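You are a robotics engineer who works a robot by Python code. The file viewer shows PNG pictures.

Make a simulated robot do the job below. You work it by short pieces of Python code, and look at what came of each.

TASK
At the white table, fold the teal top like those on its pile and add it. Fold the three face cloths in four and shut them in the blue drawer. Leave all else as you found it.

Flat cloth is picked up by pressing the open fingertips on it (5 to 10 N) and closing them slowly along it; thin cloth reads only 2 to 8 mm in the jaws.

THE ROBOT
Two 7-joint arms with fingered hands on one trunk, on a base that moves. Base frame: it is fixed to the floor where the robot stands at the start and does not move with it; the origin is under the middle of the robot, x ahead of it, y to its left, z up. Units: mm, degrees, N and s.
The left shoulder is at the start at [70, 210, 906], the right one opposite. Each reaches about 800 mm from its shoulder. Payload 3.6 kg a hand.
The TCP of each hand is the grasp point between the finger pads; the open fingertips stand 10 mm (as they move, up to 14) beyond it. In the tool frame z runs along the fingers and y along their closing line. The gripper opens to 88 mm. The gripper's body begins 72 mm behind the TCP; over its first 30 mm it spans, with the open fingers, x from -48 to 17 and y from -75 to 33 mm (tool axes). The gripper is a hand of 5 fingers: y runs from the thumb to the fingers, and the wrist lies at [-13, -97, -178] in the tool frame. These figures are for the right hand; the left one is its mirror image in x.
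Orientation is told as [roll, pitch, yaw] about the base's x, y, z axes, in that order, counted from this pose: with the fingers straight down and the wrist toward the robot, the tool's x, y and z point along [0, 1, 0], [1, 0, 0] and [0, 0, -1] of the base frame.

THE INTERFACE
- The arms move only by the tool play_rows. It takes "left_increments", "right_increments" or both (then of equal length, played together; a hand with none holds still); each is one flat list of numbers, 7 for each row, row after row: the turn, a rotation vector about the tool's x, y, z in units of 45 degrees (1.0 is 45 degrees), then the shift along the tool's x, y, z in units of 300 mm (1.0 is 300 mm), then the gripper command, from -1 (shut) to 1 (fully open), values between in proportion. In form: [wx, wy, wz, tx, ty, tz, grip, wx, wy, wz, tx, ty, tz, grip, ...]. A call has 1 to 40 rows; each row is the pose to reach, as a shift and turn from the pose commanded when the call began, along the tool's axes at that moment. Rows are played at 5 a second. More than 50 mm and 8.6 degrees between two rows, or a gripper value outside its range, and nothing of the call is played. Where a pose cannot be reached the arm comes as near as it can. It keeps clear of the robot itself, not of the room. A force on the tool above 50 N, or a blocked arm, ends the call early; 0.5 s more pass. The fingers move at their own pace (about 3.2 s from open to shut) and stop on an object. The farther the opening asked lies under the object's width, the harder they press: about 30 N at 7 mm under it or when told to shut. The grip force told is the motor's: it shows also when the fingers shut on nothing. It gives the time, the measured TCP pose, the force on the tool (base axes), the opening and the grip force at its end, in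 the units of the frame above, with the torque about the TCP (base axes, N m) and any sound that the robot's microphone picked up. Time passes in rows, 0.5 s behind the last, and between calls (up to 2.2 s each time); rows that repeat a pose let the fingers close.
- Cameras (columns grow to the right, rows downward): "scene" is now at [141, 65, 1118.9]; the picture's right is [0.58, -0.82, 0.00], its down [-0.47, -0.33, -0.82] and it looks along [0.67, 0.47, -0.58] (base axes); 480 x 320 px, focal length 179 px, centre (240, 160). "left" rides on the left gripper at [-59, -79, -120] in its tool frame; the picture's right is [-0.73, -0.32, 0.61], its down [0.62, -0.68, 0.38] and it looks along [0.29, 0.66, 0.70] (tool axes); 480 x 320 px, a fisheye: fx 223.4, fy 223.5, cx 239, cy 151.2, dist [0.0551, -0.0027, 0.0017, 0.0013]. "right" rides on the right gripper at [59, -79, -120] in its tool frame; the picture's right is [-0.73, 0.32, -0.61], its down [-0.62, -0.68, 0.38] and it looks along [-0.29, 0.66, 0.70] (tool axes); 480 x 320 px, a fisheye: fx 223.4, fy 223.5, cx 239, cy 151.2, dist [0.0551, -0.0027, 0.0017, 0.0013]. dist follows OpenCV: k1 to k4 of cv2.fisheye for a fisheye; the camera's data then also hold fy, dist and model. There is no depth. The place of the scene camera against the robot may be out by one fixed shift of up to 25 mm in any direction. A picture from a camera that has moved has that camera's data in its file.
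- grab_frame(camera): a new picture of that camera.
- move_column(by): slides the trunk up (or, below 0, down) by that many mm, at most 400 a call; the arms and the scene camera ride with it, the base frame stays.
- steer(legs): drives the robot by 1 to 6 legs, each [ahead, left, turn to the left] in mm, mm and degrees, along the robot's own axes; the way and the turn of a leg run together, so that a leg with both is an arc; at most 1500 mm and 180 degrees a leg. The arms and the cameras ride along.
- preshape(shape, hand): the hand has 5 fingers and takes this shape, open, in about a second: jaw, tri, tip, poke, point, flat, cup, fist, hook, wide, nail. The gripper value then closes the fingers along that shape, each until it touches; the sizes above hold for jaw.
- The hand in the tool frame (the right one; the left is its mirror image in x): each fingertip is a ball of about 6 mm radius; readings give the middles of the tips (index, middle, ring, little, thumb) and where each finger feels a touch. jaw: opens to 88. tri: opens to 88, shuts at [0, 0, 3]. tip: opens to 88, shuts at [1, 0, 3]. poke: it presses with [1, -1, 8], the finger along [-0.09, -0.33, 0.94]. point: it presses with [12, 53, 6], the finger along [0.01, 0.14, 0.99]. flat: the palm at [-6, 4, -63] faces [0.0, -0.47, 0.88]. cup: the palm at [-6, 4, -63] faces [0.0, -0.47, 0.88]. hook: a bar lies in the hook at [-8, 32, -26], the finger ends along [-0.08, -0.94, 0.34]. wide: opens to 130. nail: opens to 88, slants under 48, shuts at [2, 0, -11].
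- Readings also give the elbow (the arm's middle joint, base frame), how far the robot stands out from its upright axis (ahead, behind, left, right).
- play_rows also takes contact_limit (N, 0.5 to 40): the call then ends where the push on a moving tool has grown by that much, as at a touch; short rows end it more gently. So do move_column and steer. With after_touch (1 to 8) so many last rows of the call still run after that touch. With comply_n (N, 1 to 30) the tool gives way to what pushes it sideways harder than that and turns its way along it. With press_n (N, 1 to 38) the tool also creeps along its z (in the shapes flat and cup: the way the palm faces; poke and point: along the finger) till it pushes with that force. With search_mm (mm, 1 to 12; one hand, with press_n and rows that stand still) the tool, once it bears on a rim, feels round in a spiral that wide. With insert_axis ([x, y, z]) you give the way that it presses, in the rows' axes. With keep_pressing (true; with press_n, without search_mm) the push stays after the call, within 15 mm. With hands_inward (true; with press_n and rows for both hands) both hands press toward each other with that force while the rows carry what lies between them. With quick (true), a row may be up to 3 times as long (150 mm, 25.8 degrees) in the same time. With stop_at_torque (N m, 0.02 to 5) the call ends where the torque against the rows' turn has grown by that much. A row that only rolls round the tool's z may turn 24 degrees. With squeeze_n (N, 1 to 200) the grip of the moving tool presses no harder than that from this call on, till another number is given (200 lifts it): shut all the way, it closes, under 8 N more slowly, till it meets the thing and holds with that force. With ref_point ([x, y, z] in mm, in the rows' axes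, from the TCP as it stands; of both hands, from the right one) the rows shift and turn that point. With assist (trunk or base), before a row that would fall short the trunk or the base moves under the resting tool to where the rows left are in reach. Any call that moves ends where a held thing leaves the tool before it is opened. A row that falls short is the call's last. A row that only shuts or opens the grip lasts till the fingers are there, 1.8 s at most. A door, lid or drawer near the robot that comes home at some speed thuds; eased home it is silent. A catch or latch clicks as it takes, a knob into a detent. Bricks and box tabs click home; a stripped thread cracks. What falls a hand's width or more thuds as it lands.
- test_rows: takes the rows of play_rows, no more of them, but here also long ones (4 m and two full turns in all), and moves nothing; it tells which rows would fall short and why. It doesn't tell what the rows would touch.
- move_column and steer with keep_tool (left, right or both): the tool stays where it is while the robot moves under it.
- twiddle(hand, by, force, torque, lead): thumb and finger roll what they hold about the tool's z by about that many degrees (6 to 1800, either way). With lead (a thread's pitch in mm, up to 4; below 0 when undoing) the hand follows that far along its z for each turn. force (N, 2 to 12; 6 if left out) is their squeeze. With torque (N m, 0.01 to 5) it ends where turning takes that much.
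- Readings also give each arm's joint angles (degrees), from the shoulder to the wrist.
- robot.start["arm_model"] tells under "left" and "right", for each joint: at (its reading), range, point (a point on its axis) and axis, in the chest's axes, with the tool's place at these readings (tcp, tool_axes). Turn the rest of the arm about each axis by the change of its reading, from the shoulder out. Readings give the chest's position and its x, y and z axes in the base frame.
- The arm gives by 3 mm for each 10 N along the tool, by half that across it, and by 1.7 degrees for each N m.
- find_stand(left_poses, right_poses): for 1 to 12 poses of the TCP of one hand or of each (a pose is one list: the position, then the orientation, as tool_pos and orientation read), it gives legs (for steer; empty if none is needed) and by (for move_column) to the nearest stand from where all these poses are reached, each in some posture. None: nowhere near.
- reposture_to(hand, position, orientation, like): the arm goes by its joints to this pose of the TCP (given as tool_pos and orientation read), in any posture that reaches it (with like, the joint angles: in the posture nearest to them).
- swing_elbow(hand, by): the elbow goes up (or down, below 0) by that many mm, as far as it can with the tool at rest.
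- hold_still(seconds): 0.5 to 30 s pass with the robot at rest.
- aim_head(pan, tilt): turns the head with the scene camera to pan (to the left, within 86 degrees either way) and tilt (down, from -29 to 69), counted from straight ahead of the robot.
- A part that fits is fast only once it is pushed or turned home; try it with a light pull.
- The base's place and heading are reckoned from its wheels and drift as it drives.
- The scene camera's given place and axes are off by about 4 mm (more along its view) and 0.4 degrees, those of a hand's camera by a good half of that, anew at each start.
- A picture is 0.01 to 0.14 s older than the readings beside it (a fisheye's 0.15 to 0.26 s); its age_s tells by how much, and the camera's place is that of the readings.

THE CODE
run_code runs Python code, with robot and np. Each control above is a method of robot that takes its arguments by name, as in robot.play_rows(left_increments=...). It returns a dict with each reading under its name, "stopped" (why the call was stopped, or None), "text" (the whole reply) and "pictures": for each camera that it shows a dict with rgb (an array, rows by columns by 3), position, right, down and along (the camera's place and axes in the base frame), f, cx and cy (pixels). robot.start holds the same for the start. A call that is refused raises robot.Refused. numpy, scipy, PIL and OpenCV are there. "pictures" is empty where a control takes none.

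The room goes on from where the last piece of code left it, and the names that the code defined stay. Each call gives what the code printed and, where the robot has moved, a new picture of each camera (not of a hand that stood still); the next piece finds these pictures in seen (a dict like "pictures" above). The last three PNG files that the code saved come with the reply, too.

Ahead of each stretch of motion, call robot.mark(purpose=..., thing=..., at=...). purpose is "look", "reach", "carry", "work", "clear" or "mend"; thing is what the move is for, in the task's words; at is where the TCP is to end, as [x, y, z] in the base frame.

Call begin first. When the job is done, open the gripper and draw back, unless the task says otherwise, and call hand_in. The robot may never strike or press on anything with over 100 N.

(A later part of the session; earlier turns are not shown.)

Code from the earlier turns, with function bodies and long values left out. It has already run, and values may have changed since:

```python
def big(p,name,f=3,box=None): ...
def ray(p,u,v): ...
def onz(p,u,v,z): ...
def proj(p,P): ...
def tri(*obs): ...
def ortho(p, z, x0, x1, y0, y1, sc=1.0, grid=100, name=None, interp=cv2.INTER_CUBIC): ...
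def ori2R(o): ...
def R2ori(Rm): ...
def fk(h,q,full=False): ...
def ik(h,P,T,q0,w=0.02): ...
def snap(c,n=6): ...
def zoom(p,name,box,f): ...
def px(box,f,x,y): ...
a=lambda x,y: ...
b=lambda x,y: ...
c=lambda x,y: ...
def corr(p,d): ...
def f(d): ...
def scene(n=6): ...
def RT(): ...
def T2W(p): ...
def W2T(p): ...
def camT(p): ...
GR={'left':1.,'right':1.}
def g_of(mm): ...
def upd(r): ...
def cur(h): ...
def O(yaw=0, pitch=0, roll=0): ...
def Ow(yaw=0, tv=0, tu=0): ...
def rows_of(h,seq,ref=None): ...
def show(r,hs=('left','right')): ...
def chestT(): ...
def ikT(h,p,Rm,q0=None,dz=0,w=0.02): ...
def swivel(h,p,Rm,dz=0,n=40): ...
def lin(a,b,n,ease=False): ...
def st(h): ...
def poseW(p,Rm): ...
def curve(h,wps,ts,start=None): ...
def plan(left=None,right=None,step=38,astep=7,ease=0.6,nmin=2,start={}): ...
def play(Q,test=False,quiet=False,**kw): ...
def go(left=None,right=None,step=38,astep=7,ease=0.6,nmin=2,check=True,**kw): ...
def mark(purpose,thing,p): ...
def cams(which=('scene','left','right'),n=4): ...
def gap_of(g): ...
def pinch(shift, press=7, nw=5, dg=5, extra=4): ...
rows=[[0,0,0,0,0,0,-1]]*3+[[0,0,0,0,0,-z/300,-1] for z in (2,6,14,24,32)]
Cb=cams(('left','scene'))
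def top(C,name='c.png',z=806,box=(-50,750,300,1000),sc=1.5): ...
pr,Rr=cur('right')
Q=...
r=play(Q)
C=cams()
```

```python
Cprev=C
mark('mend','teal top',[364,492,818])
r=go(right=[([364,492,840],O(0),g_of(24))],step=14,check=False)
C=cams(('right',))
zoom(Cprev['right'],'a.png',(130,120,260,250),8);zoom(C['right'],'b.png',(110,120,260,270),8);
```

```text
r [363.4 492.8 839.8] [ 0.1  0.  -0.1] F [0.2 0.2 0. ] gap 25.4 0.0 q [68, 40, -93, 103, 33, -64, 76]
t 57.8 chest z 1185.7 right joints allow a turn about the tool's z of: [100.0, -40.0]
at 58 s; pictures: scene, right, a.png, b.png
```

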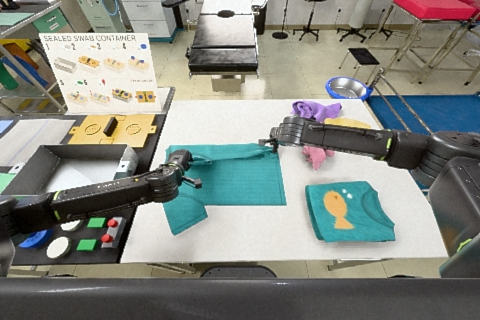

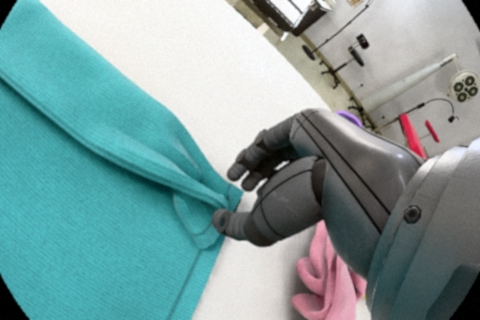

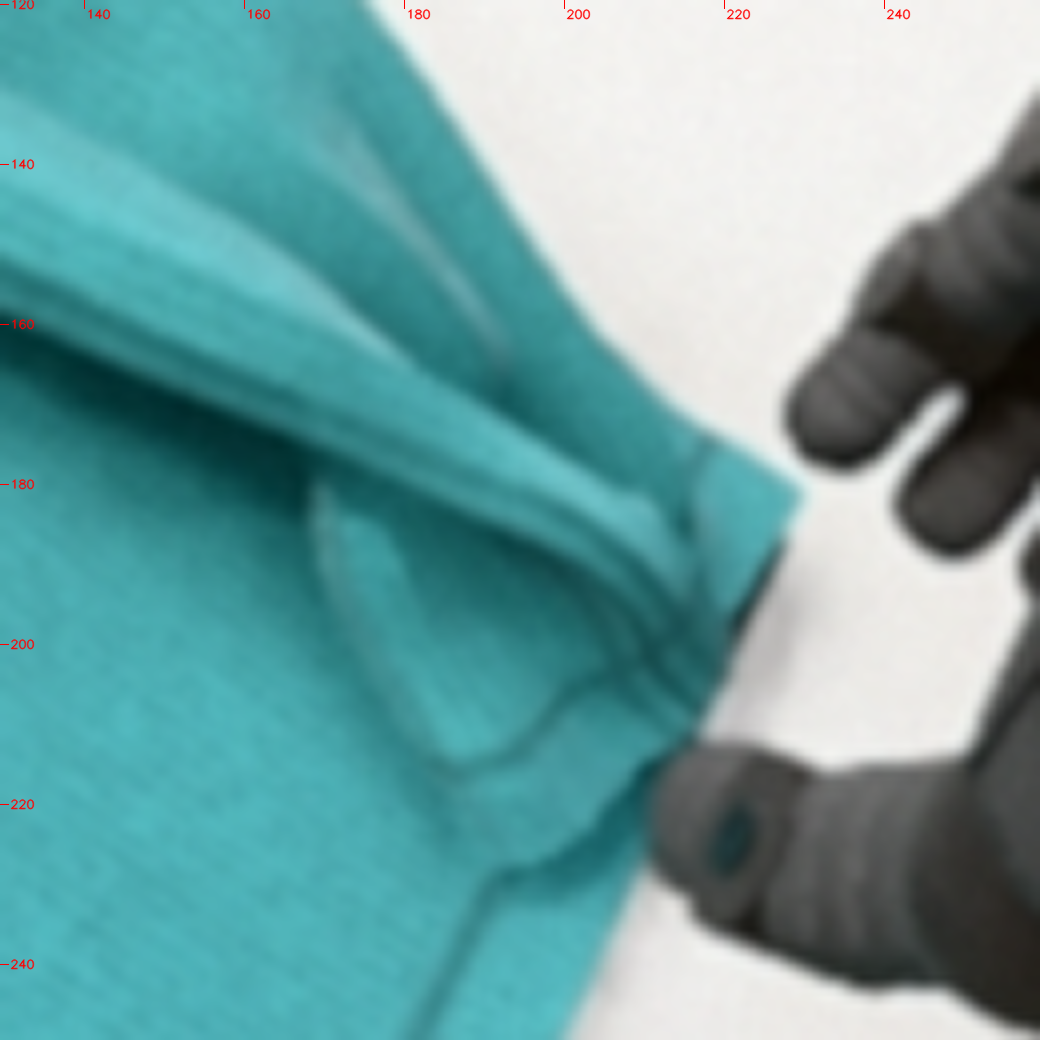

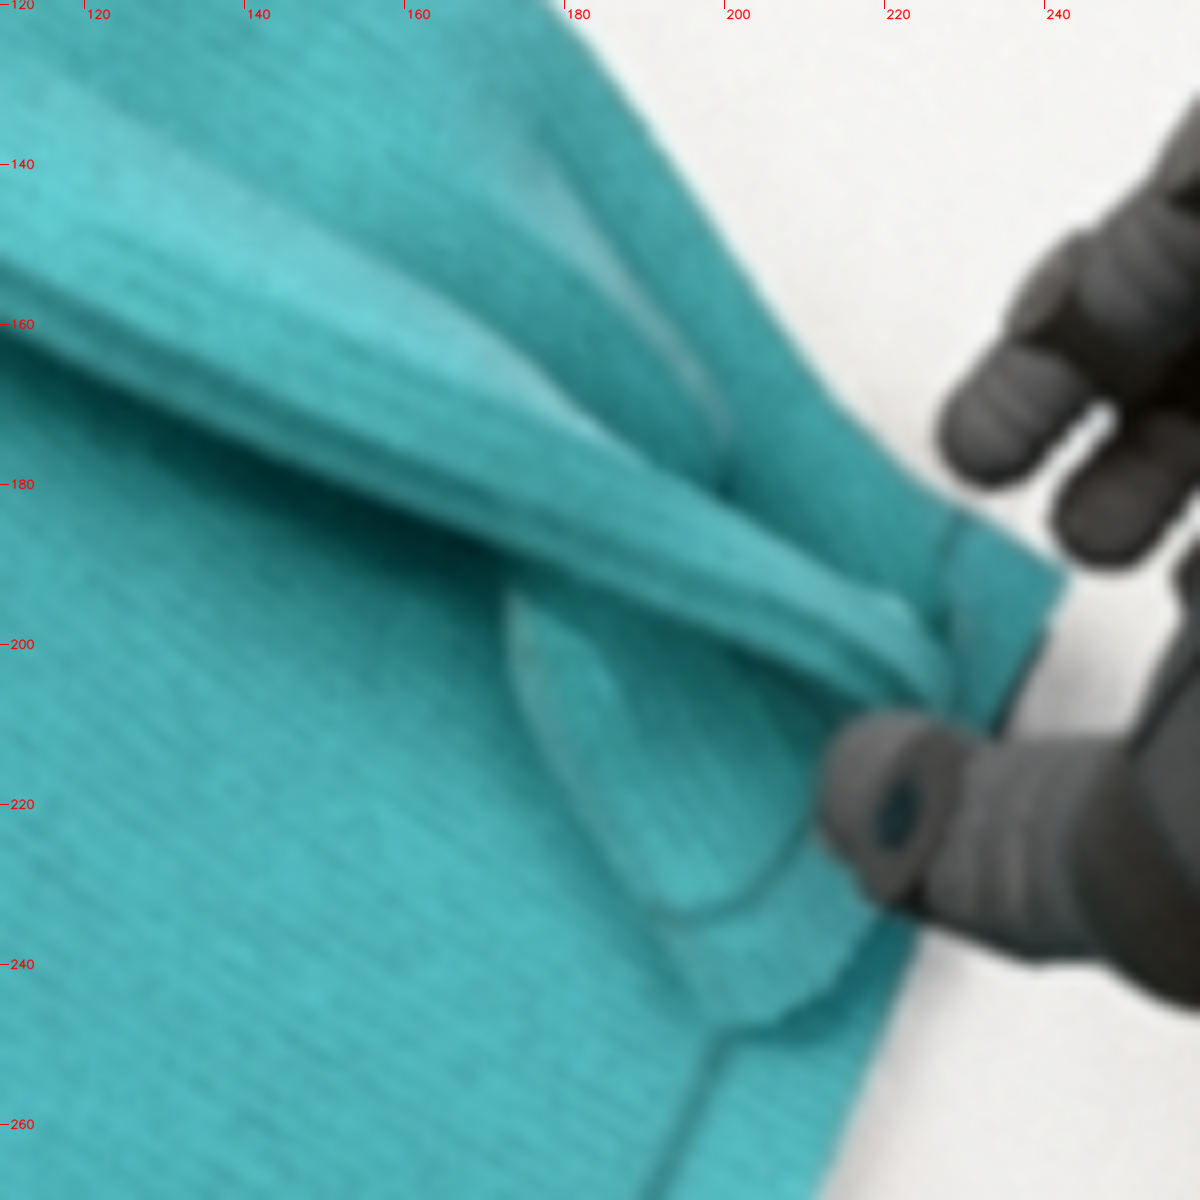

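```python
a=lambda x,y:px((130,120),8,x,y); b=lambda x,y:px((110,120),8,x,y)
for k,p,q in [('crest',(640,495),(895,598)),('fold corner',(805,492),(1070,572)),('hemline/fold',(708,435),(963,512)),('pouch hemline',(455,778),(680,918)),('body hemline',(498,882),(728,1042)),('pouch tip',(320,485),(515,595))]:
    print(k,tri((Cprev['right'],*a(*p)),(C['right'],*b(*q))))
```

```text
crest (array([362.3, 496.2, 833.8]), [0.0, 0.0])
fold corner (array([389.4, 470.6, 815.1]), [0.1, 0.1])
hemline/fold (array([384.4, 486.9, 818.9]), [0.1, 0.1])
pouch hemline (array([337.2, 489.4, 803.2]), [0.2, 0.2])
body hemline (array([328.4, 480.9, 806.7]), [0.0, 0.0])
pouch tip (array([345.6, 523.2, 824.9]), [0.0, 0.0])
at 58 s; pictures: none, as the robot has not moved
```

```python
p=np.array([361,494,826.])
Q={'right':[([362,493,833],O(0),g_of(24)),(p,O(0),g_of(24)),(p,O(0),g_of(18)),(p,O(0),g_of(13)),(p,O(0),-1),(p,O(0),-1),(p,O(0),-1),(p,O(0),-1)]}
r=play(Q,squeeze_n=12);print(r['right_fingertips'])
r=go(right=[([385,492,862],O(0),-1)],step=14,check=False)
C=cams(('right','scene'))
top(C);zoom(C['right'],'b.png',(40,60,340,320),4);
```

```text
r [361.5 493.8 825.7] [0.1 0.  0.4] F [ 0.5  0.  -0.1] gap 8.5 12.4 q [67, 40, -93, 102, 31, -63, 77]
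t 63.6 chest z 1185.7 left_mean force: [0.46, 1.44, -1.04] | right_mean force: [0.38, 0.12, 0.09] | right joints allow a turn about the tool's z of: [100.0, -40.0]
[[4.9, 8.5, 3.7], [-8.1, 9.1, 3.1], [-22.9, 5.8, 0.3], [-35.6, 6.7, -9.9], [1.4, -2.2, 0.0]]
r [384.9 492.  861.9] [ 0.1  0.1 -0.1] F [ 0.   0.  -0.1] gap 8.3 12.0 q [72, 39, -92, 100, 38, -64, 73]
t 65.0 chest z 1184.8 right joints allow a turn about the tool's z of: [100.0, -120.0]
at 66 s; pictures: scene, right, c.png, b.png
```

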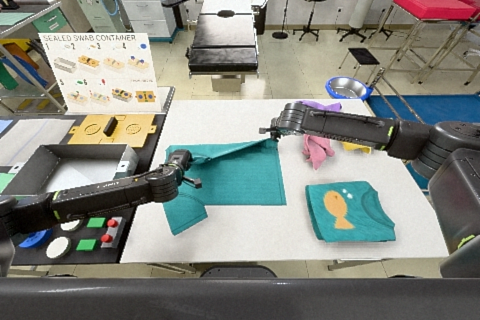

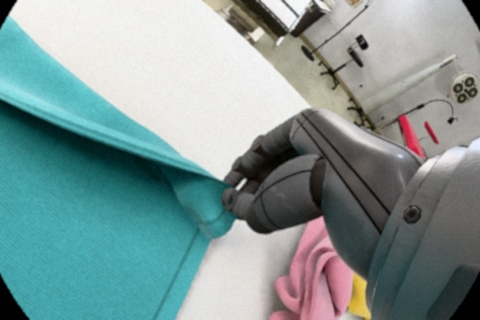

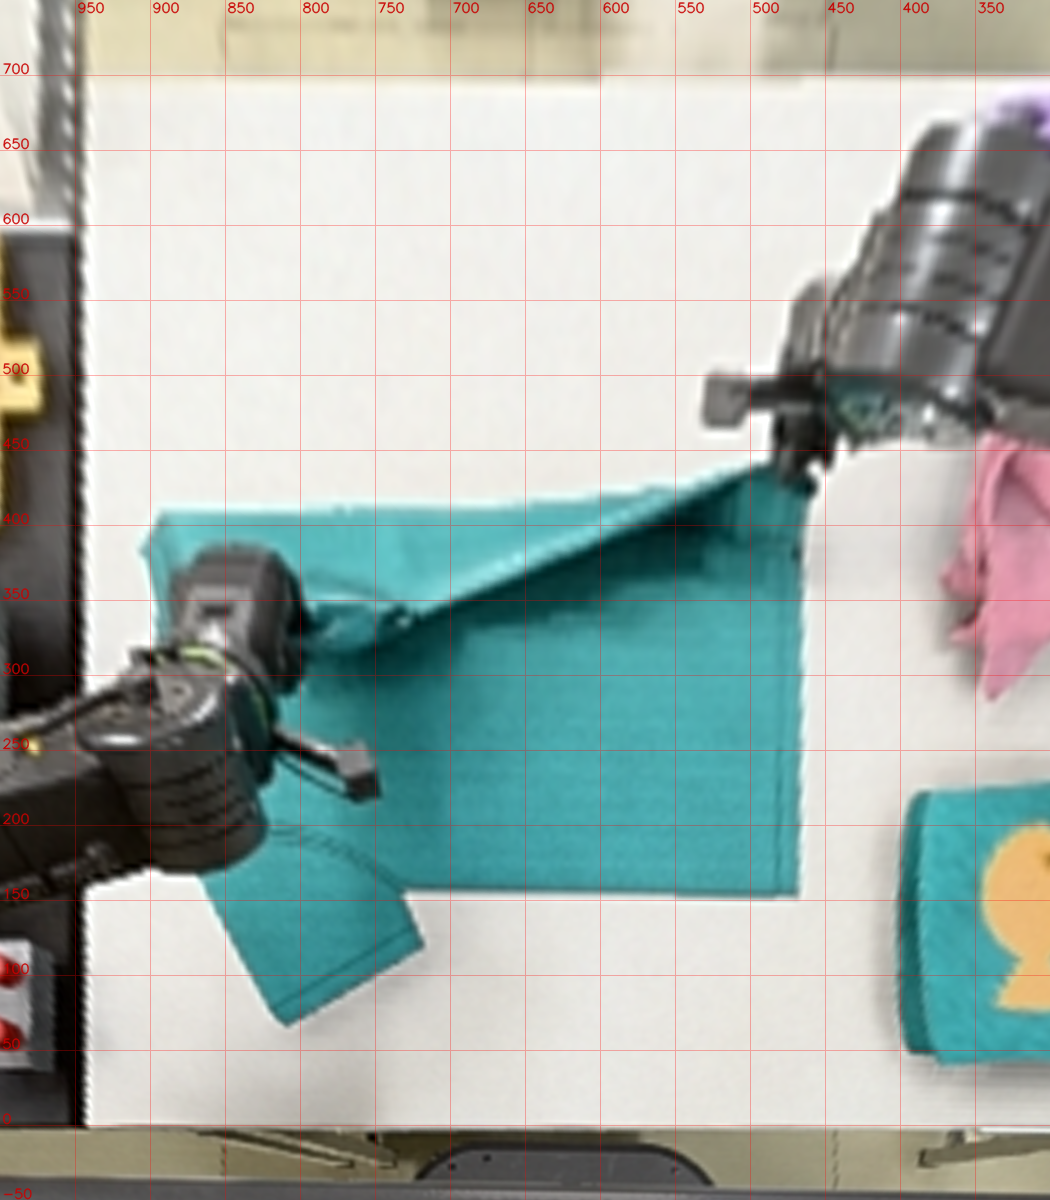

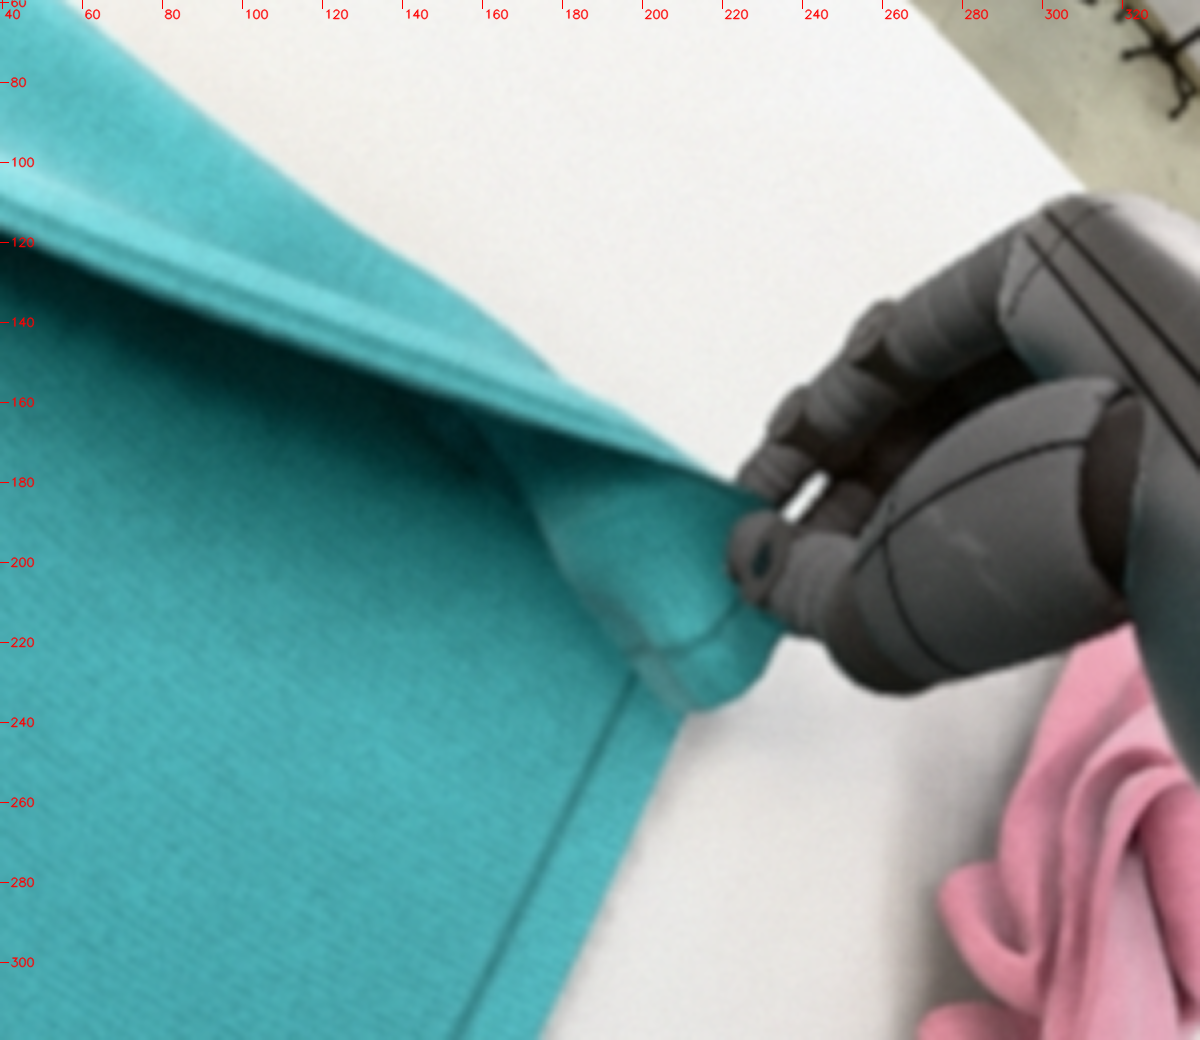

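```python
mark('mend','teal top',[466,490,846])
r=go(left=[([385,797,886],O(0,-10),-1),([465,797,890],O(0,0),-1)],right=[([425,490,877],O(0),-1),([466,490,846],O(0,0),-1)],step=22)
C=cams()
top(C);zoom(C['right'],'b.png',(40,60,340,320),4);zoom(C['left'],'a.png',(150,20,480,320),3.5);
```

```text
TEST 9 ['every row is in reach']
l [465.4 796.7 889.6] [-0.  -0.2 -0.3] F [ 0.2  0.7 -0.9] gap 7.6 12.3 q [65, 36, -73, 83, 42, -63, 52]
r [465.4 489.6 846.1] [ 0.1  0.2 -0.1] F [-0.3  0.  -0.3] gap 8.3 12.2 q [72, 29, -90, 75, 44, -54, 60]
t 68.3 chest z 1186.7 left joints allow a turn about the tool's z of: [90.0, -80.0] | right joints allow a turn about the tool's z of: [80.0, -80.0]
at 69 s; pictures: scene, right, left, c.png, b.png, a.png
```

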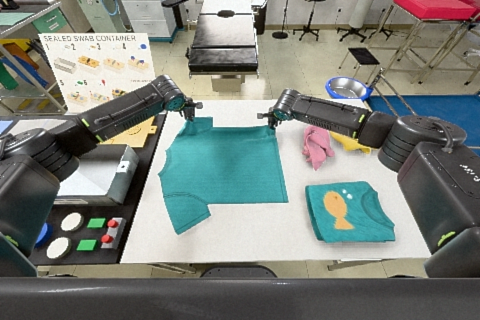

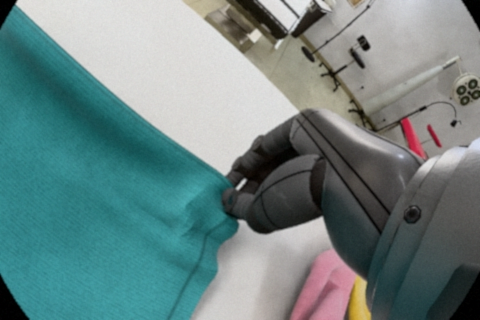

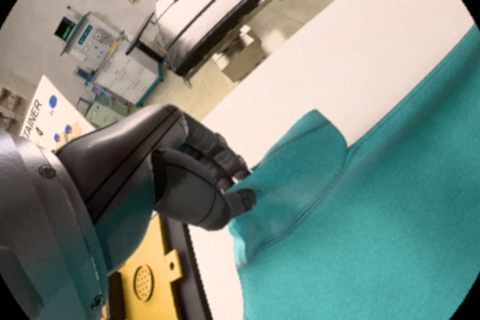

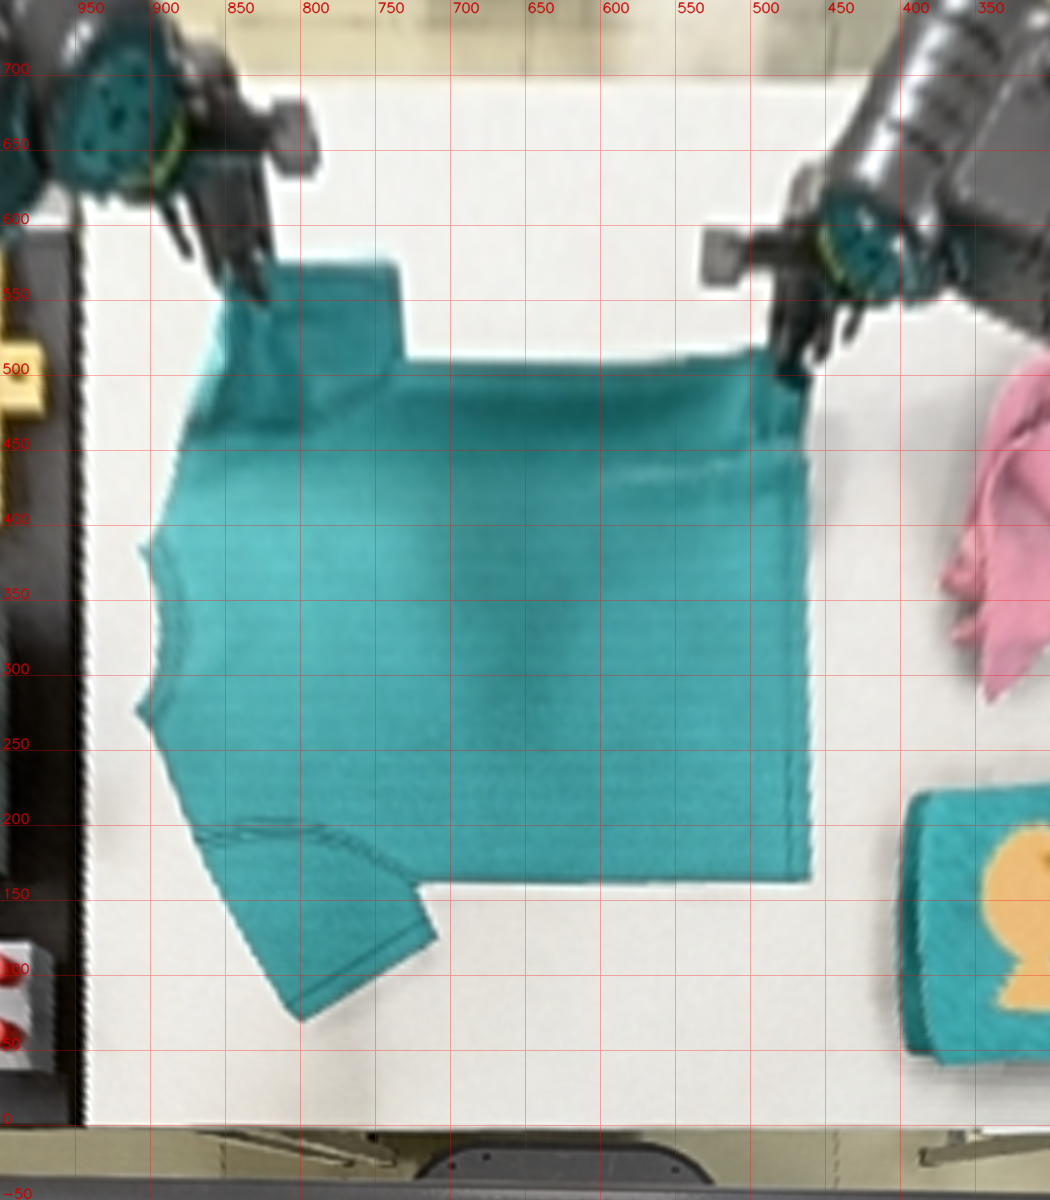

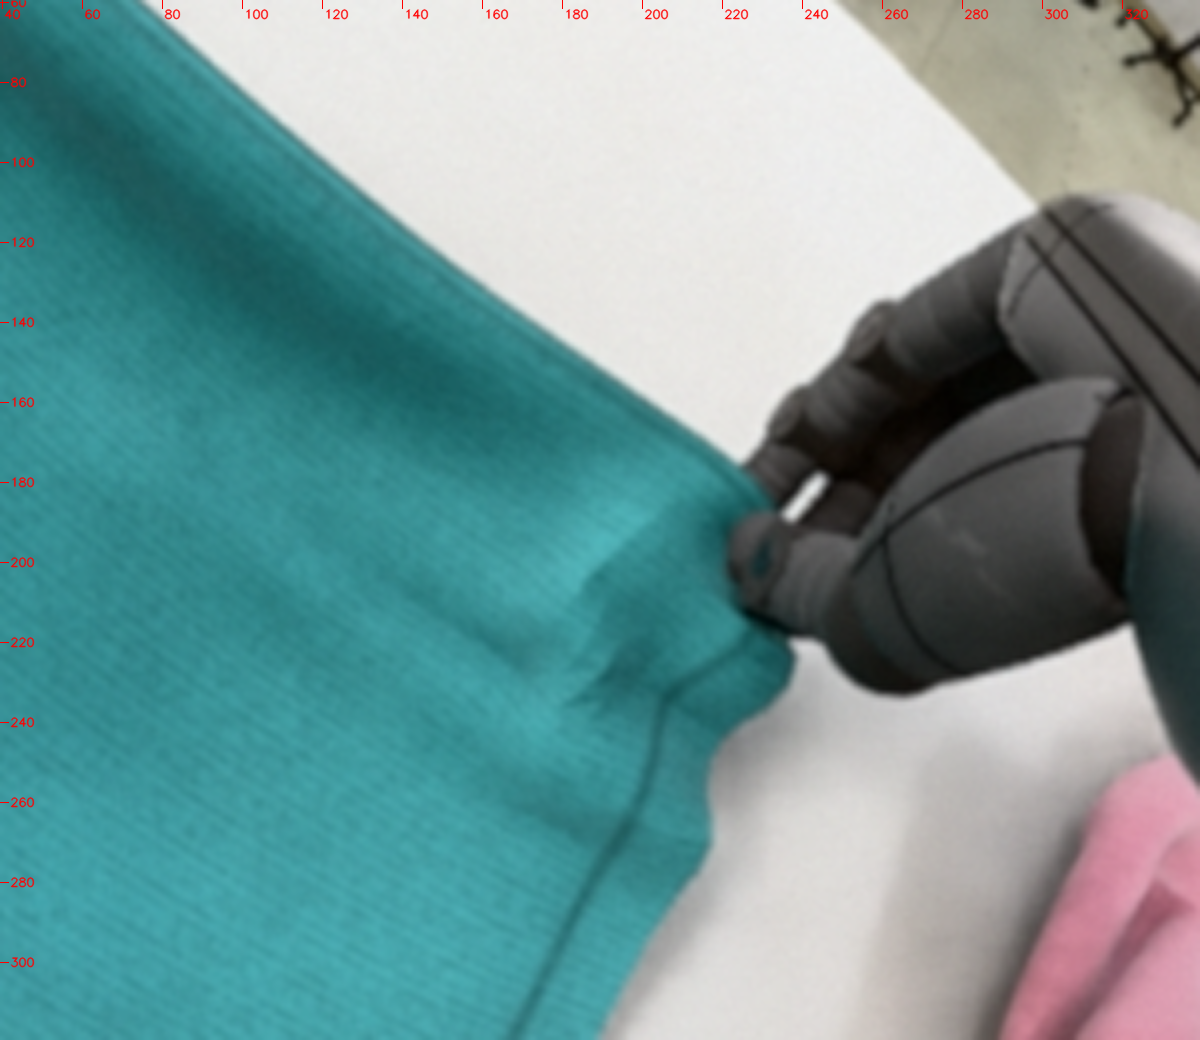

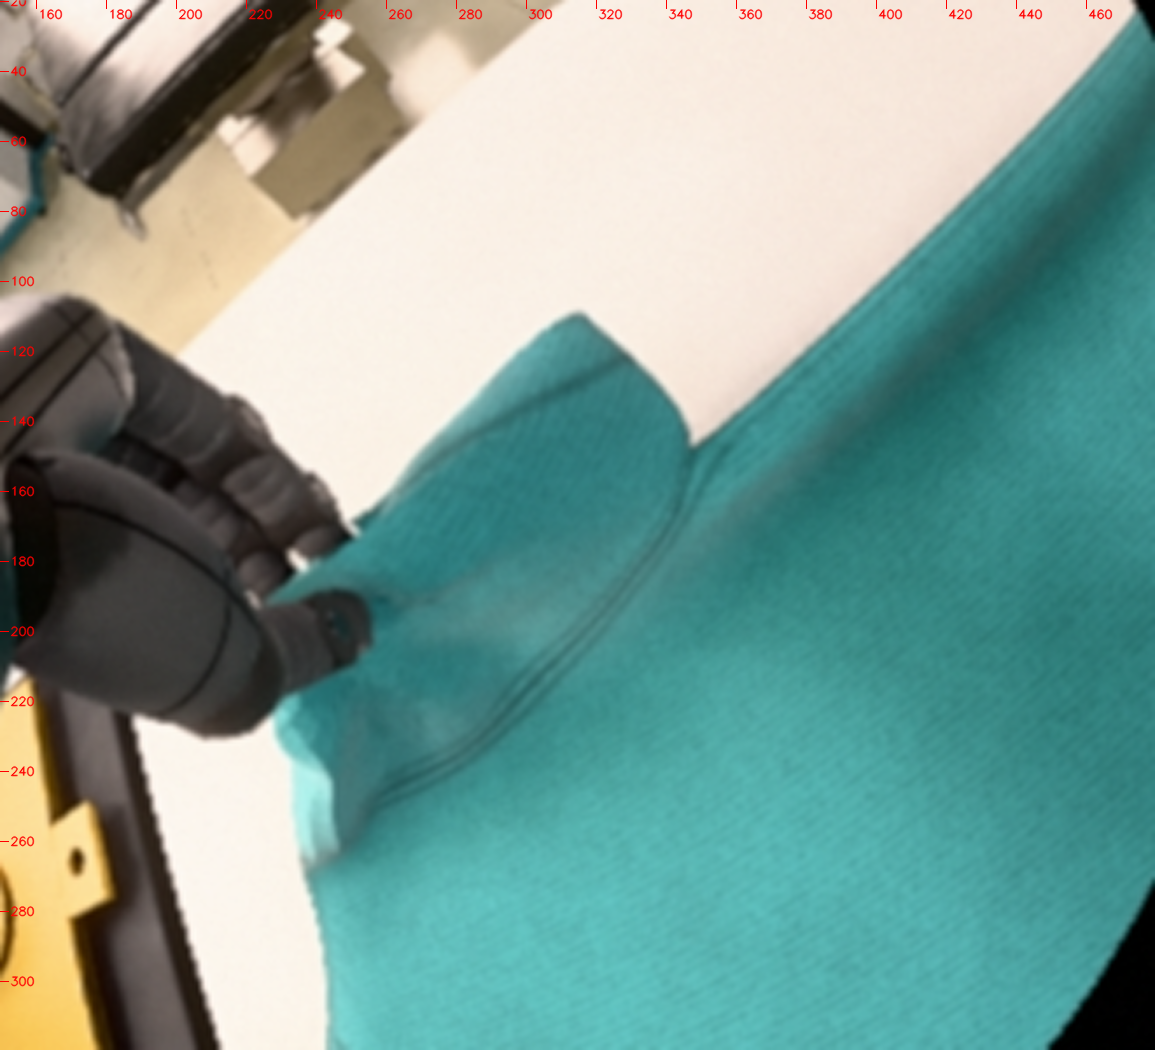

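```python
mark('work','teal top',[350,490,822])
r=go(left=[([443,797,897],O(0,-3),-1),([412,797,898],O(0,-8),-1),([365,797,876],O(0,-14),-1),([327,797,824],O(0,-20),-1)],
     right=[([442,490,865],O(0,-3),-1),([413,490,871],O(0,-8),-1),([378,490,857],O(0,-14),-1),([350,490,822],O(0,-20),-1)],step=18)
C=cams()
top(C);zoom(C['right'],'b.png',(0,20,340,320),3.5);zoom(C['left'],'a.png',(150,20,480,320),3.5);
```

```text
TEST 10 ['every row is in reach']
l [326.3 796.7 824.3] [ -0.3 -19.8   0.3] F [-0.6  1.  -0.7] gap 7.0 11.4 q [43, 52, -80, 117, -7, -66, 88]
r [350.2 490.7 822.2] [ -0.2 -20.   -0.3] F [-0.6  0.3  0.4] gap 8.3 11.5 q [58, 43, -95, 110, -3, -66, 94]
t 71.4 chest z 1185.2 left joints allow a turn about the tool's z of: [80.0, -20.0] | right joints allow a turn about the tool's z of: [20.0, -340.0]
at 72 s; pictures: scene, right, left, c.png, b.png, a.png
```

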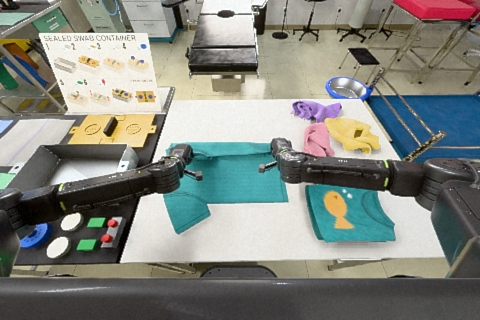

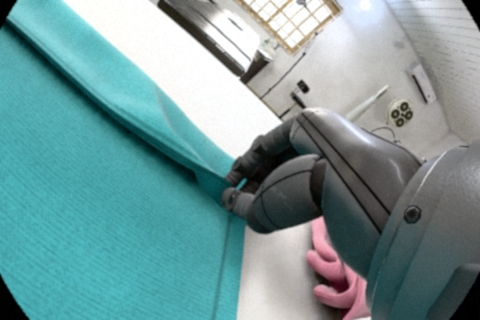

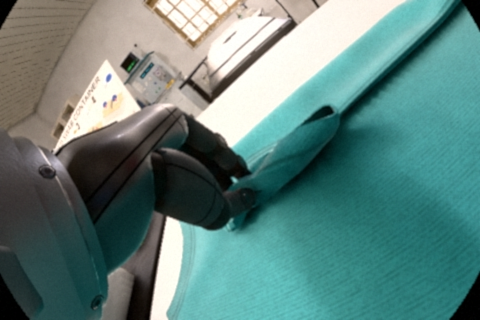

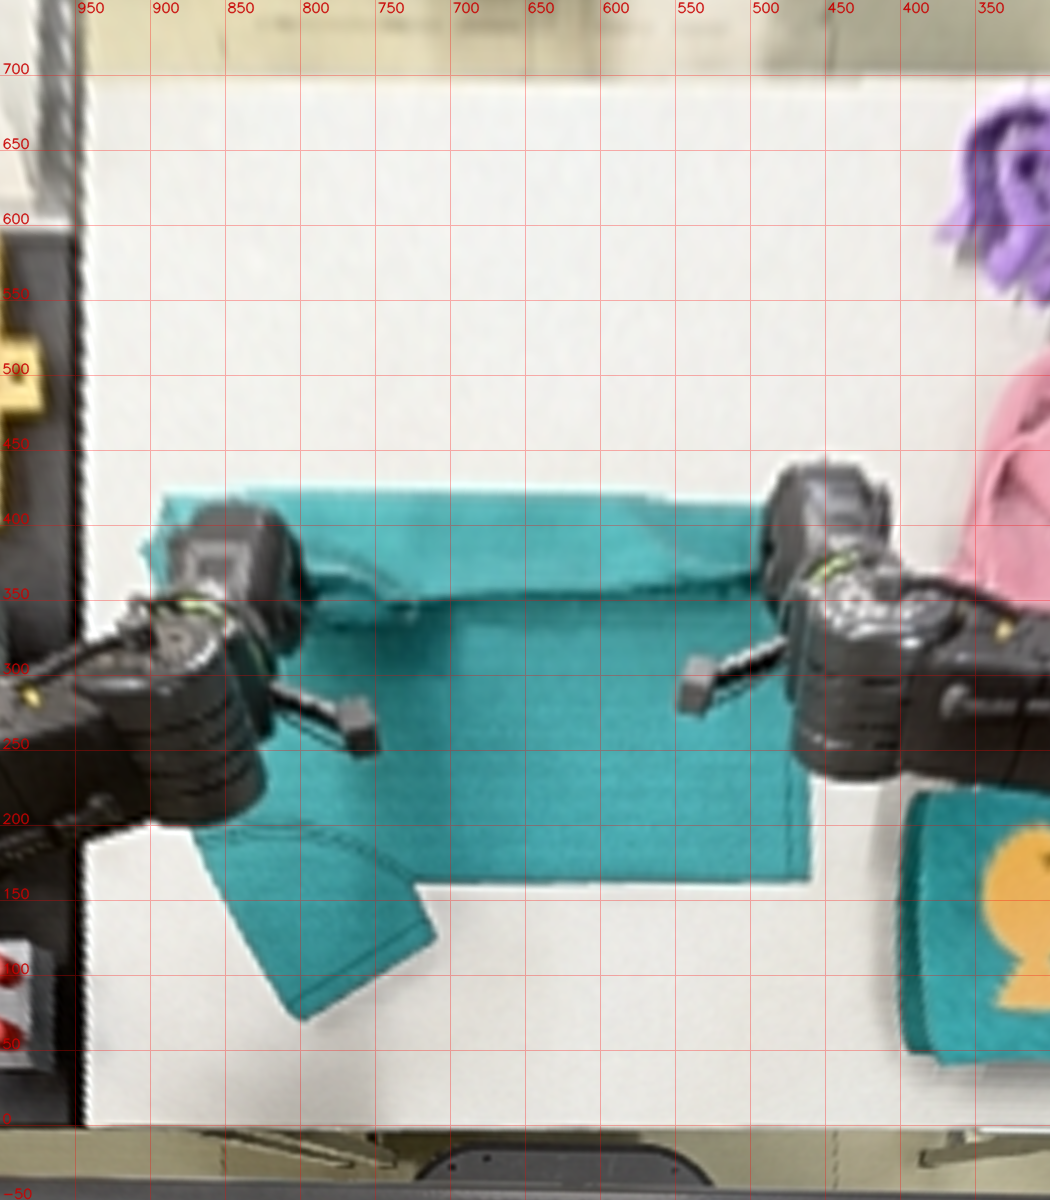

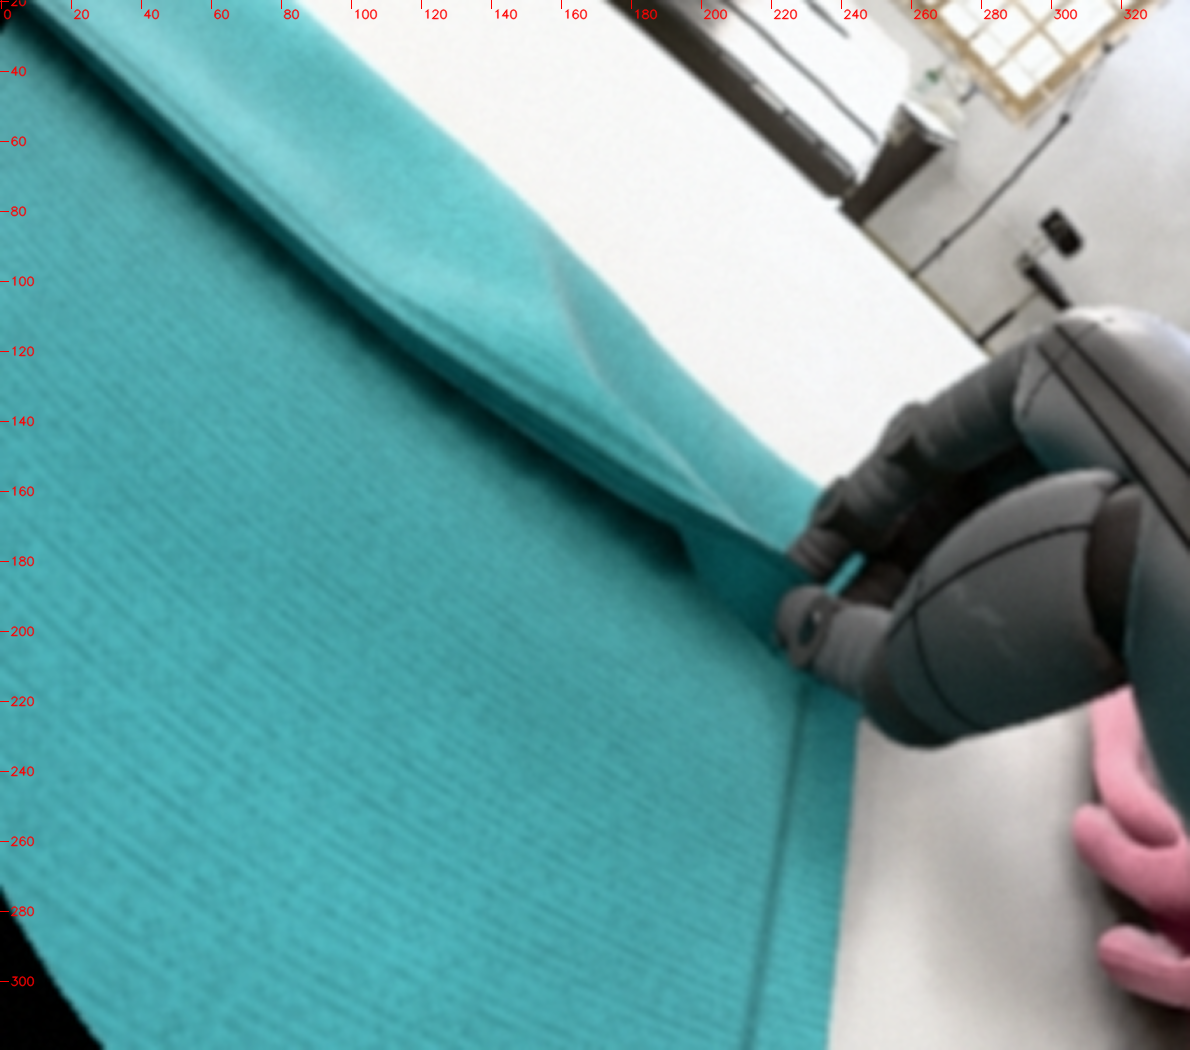

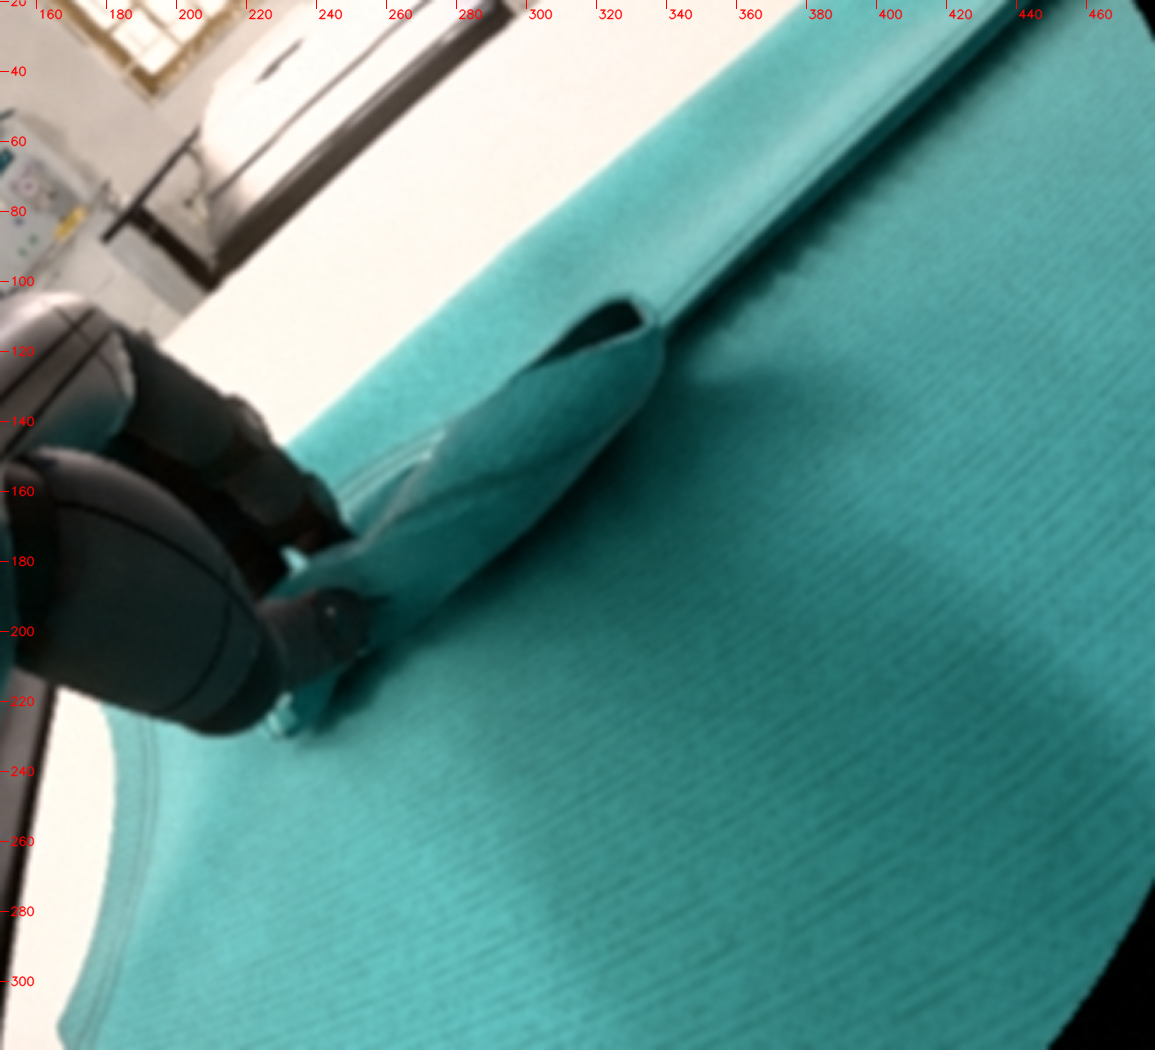

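```python
mark('clear','teal top',[245,797,870])
pl,Rl=cur('left');pr,Rr=cur('right')
Q={'left':[(pl+[0,0,0],Rl,g_of(14)),(pl+[-2,0,0],Rl,g_of(20)),(pl+[-8,0,0],O(0,-17),g_of(24)),(pl+[-18,0,0],O(0,-13),g_of(24)),(pl+[-30,0,0],O(0,-9),g_of(24)),(pl+[-44,0,0],O(0,-5),g_of(24)),(pl+[-58,0,1],O(0,-2),g_of(24)),(pl+[-70,0,8],O(0),g_of(24)),(pl+[-78,0,24],O(0),g_of(24)),(pl+[-82,0,46],O(0),g_of(24))],
   'right':[(pr+[0,0,0],Rr,g_of(14)),(pr+[-1,0,0],Rr,g_of(20)),(pr+[-5,0,1],O(0,-17),g_of(24)),(pr+[-11,0,2],O(0,-13),g_of(24)),(pr+[-18,0,3],O(0,-9),g_of(24)),(pr+[-26,0,6],O(0,-5),g_of(24)),(pr+[-35,0,12],O(0,-2),g_of(24)),(pr+[-48,0,24],O(0),g_of(24)),(pr+[-62,0,38],O(0),g_of(24)),(pr+[-76,0,50],O(0),g_of(24))]}
if play(Q,test=True): r=play(Q)
C=cams()
top(C);zoom(C['right'],'b.png',(0,20,340,320),3.5);zoom(C['left'],'a.png',(150,20,480,320),3.5);
```

```text
TEST 10 ['every row is in reach']
l [244.2 797.  870.1] [ 0.4  0.  -0.2] F [ 0.8 -0.8 -1. ] gap 24.8 0.0 q [50, 58, -77, 134, 24, -80, 78]
r [274.6 489.6 871.7] [ 0.3 -0.2  0. ] F [ 0.4  0.2 -0.3] gap 22.5 0.0 q [67, 49, -93, 125, 29, -76, 84]
t 75.7 chest z 1186.4 left joints allow a turn about the tool's z of: [240.0, 0.0] | right joints allow a turn about the tool's z of: [100.0, -220.0]
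at 76 s; pictures: scene, right, left, c.png, b.png, a.png
```

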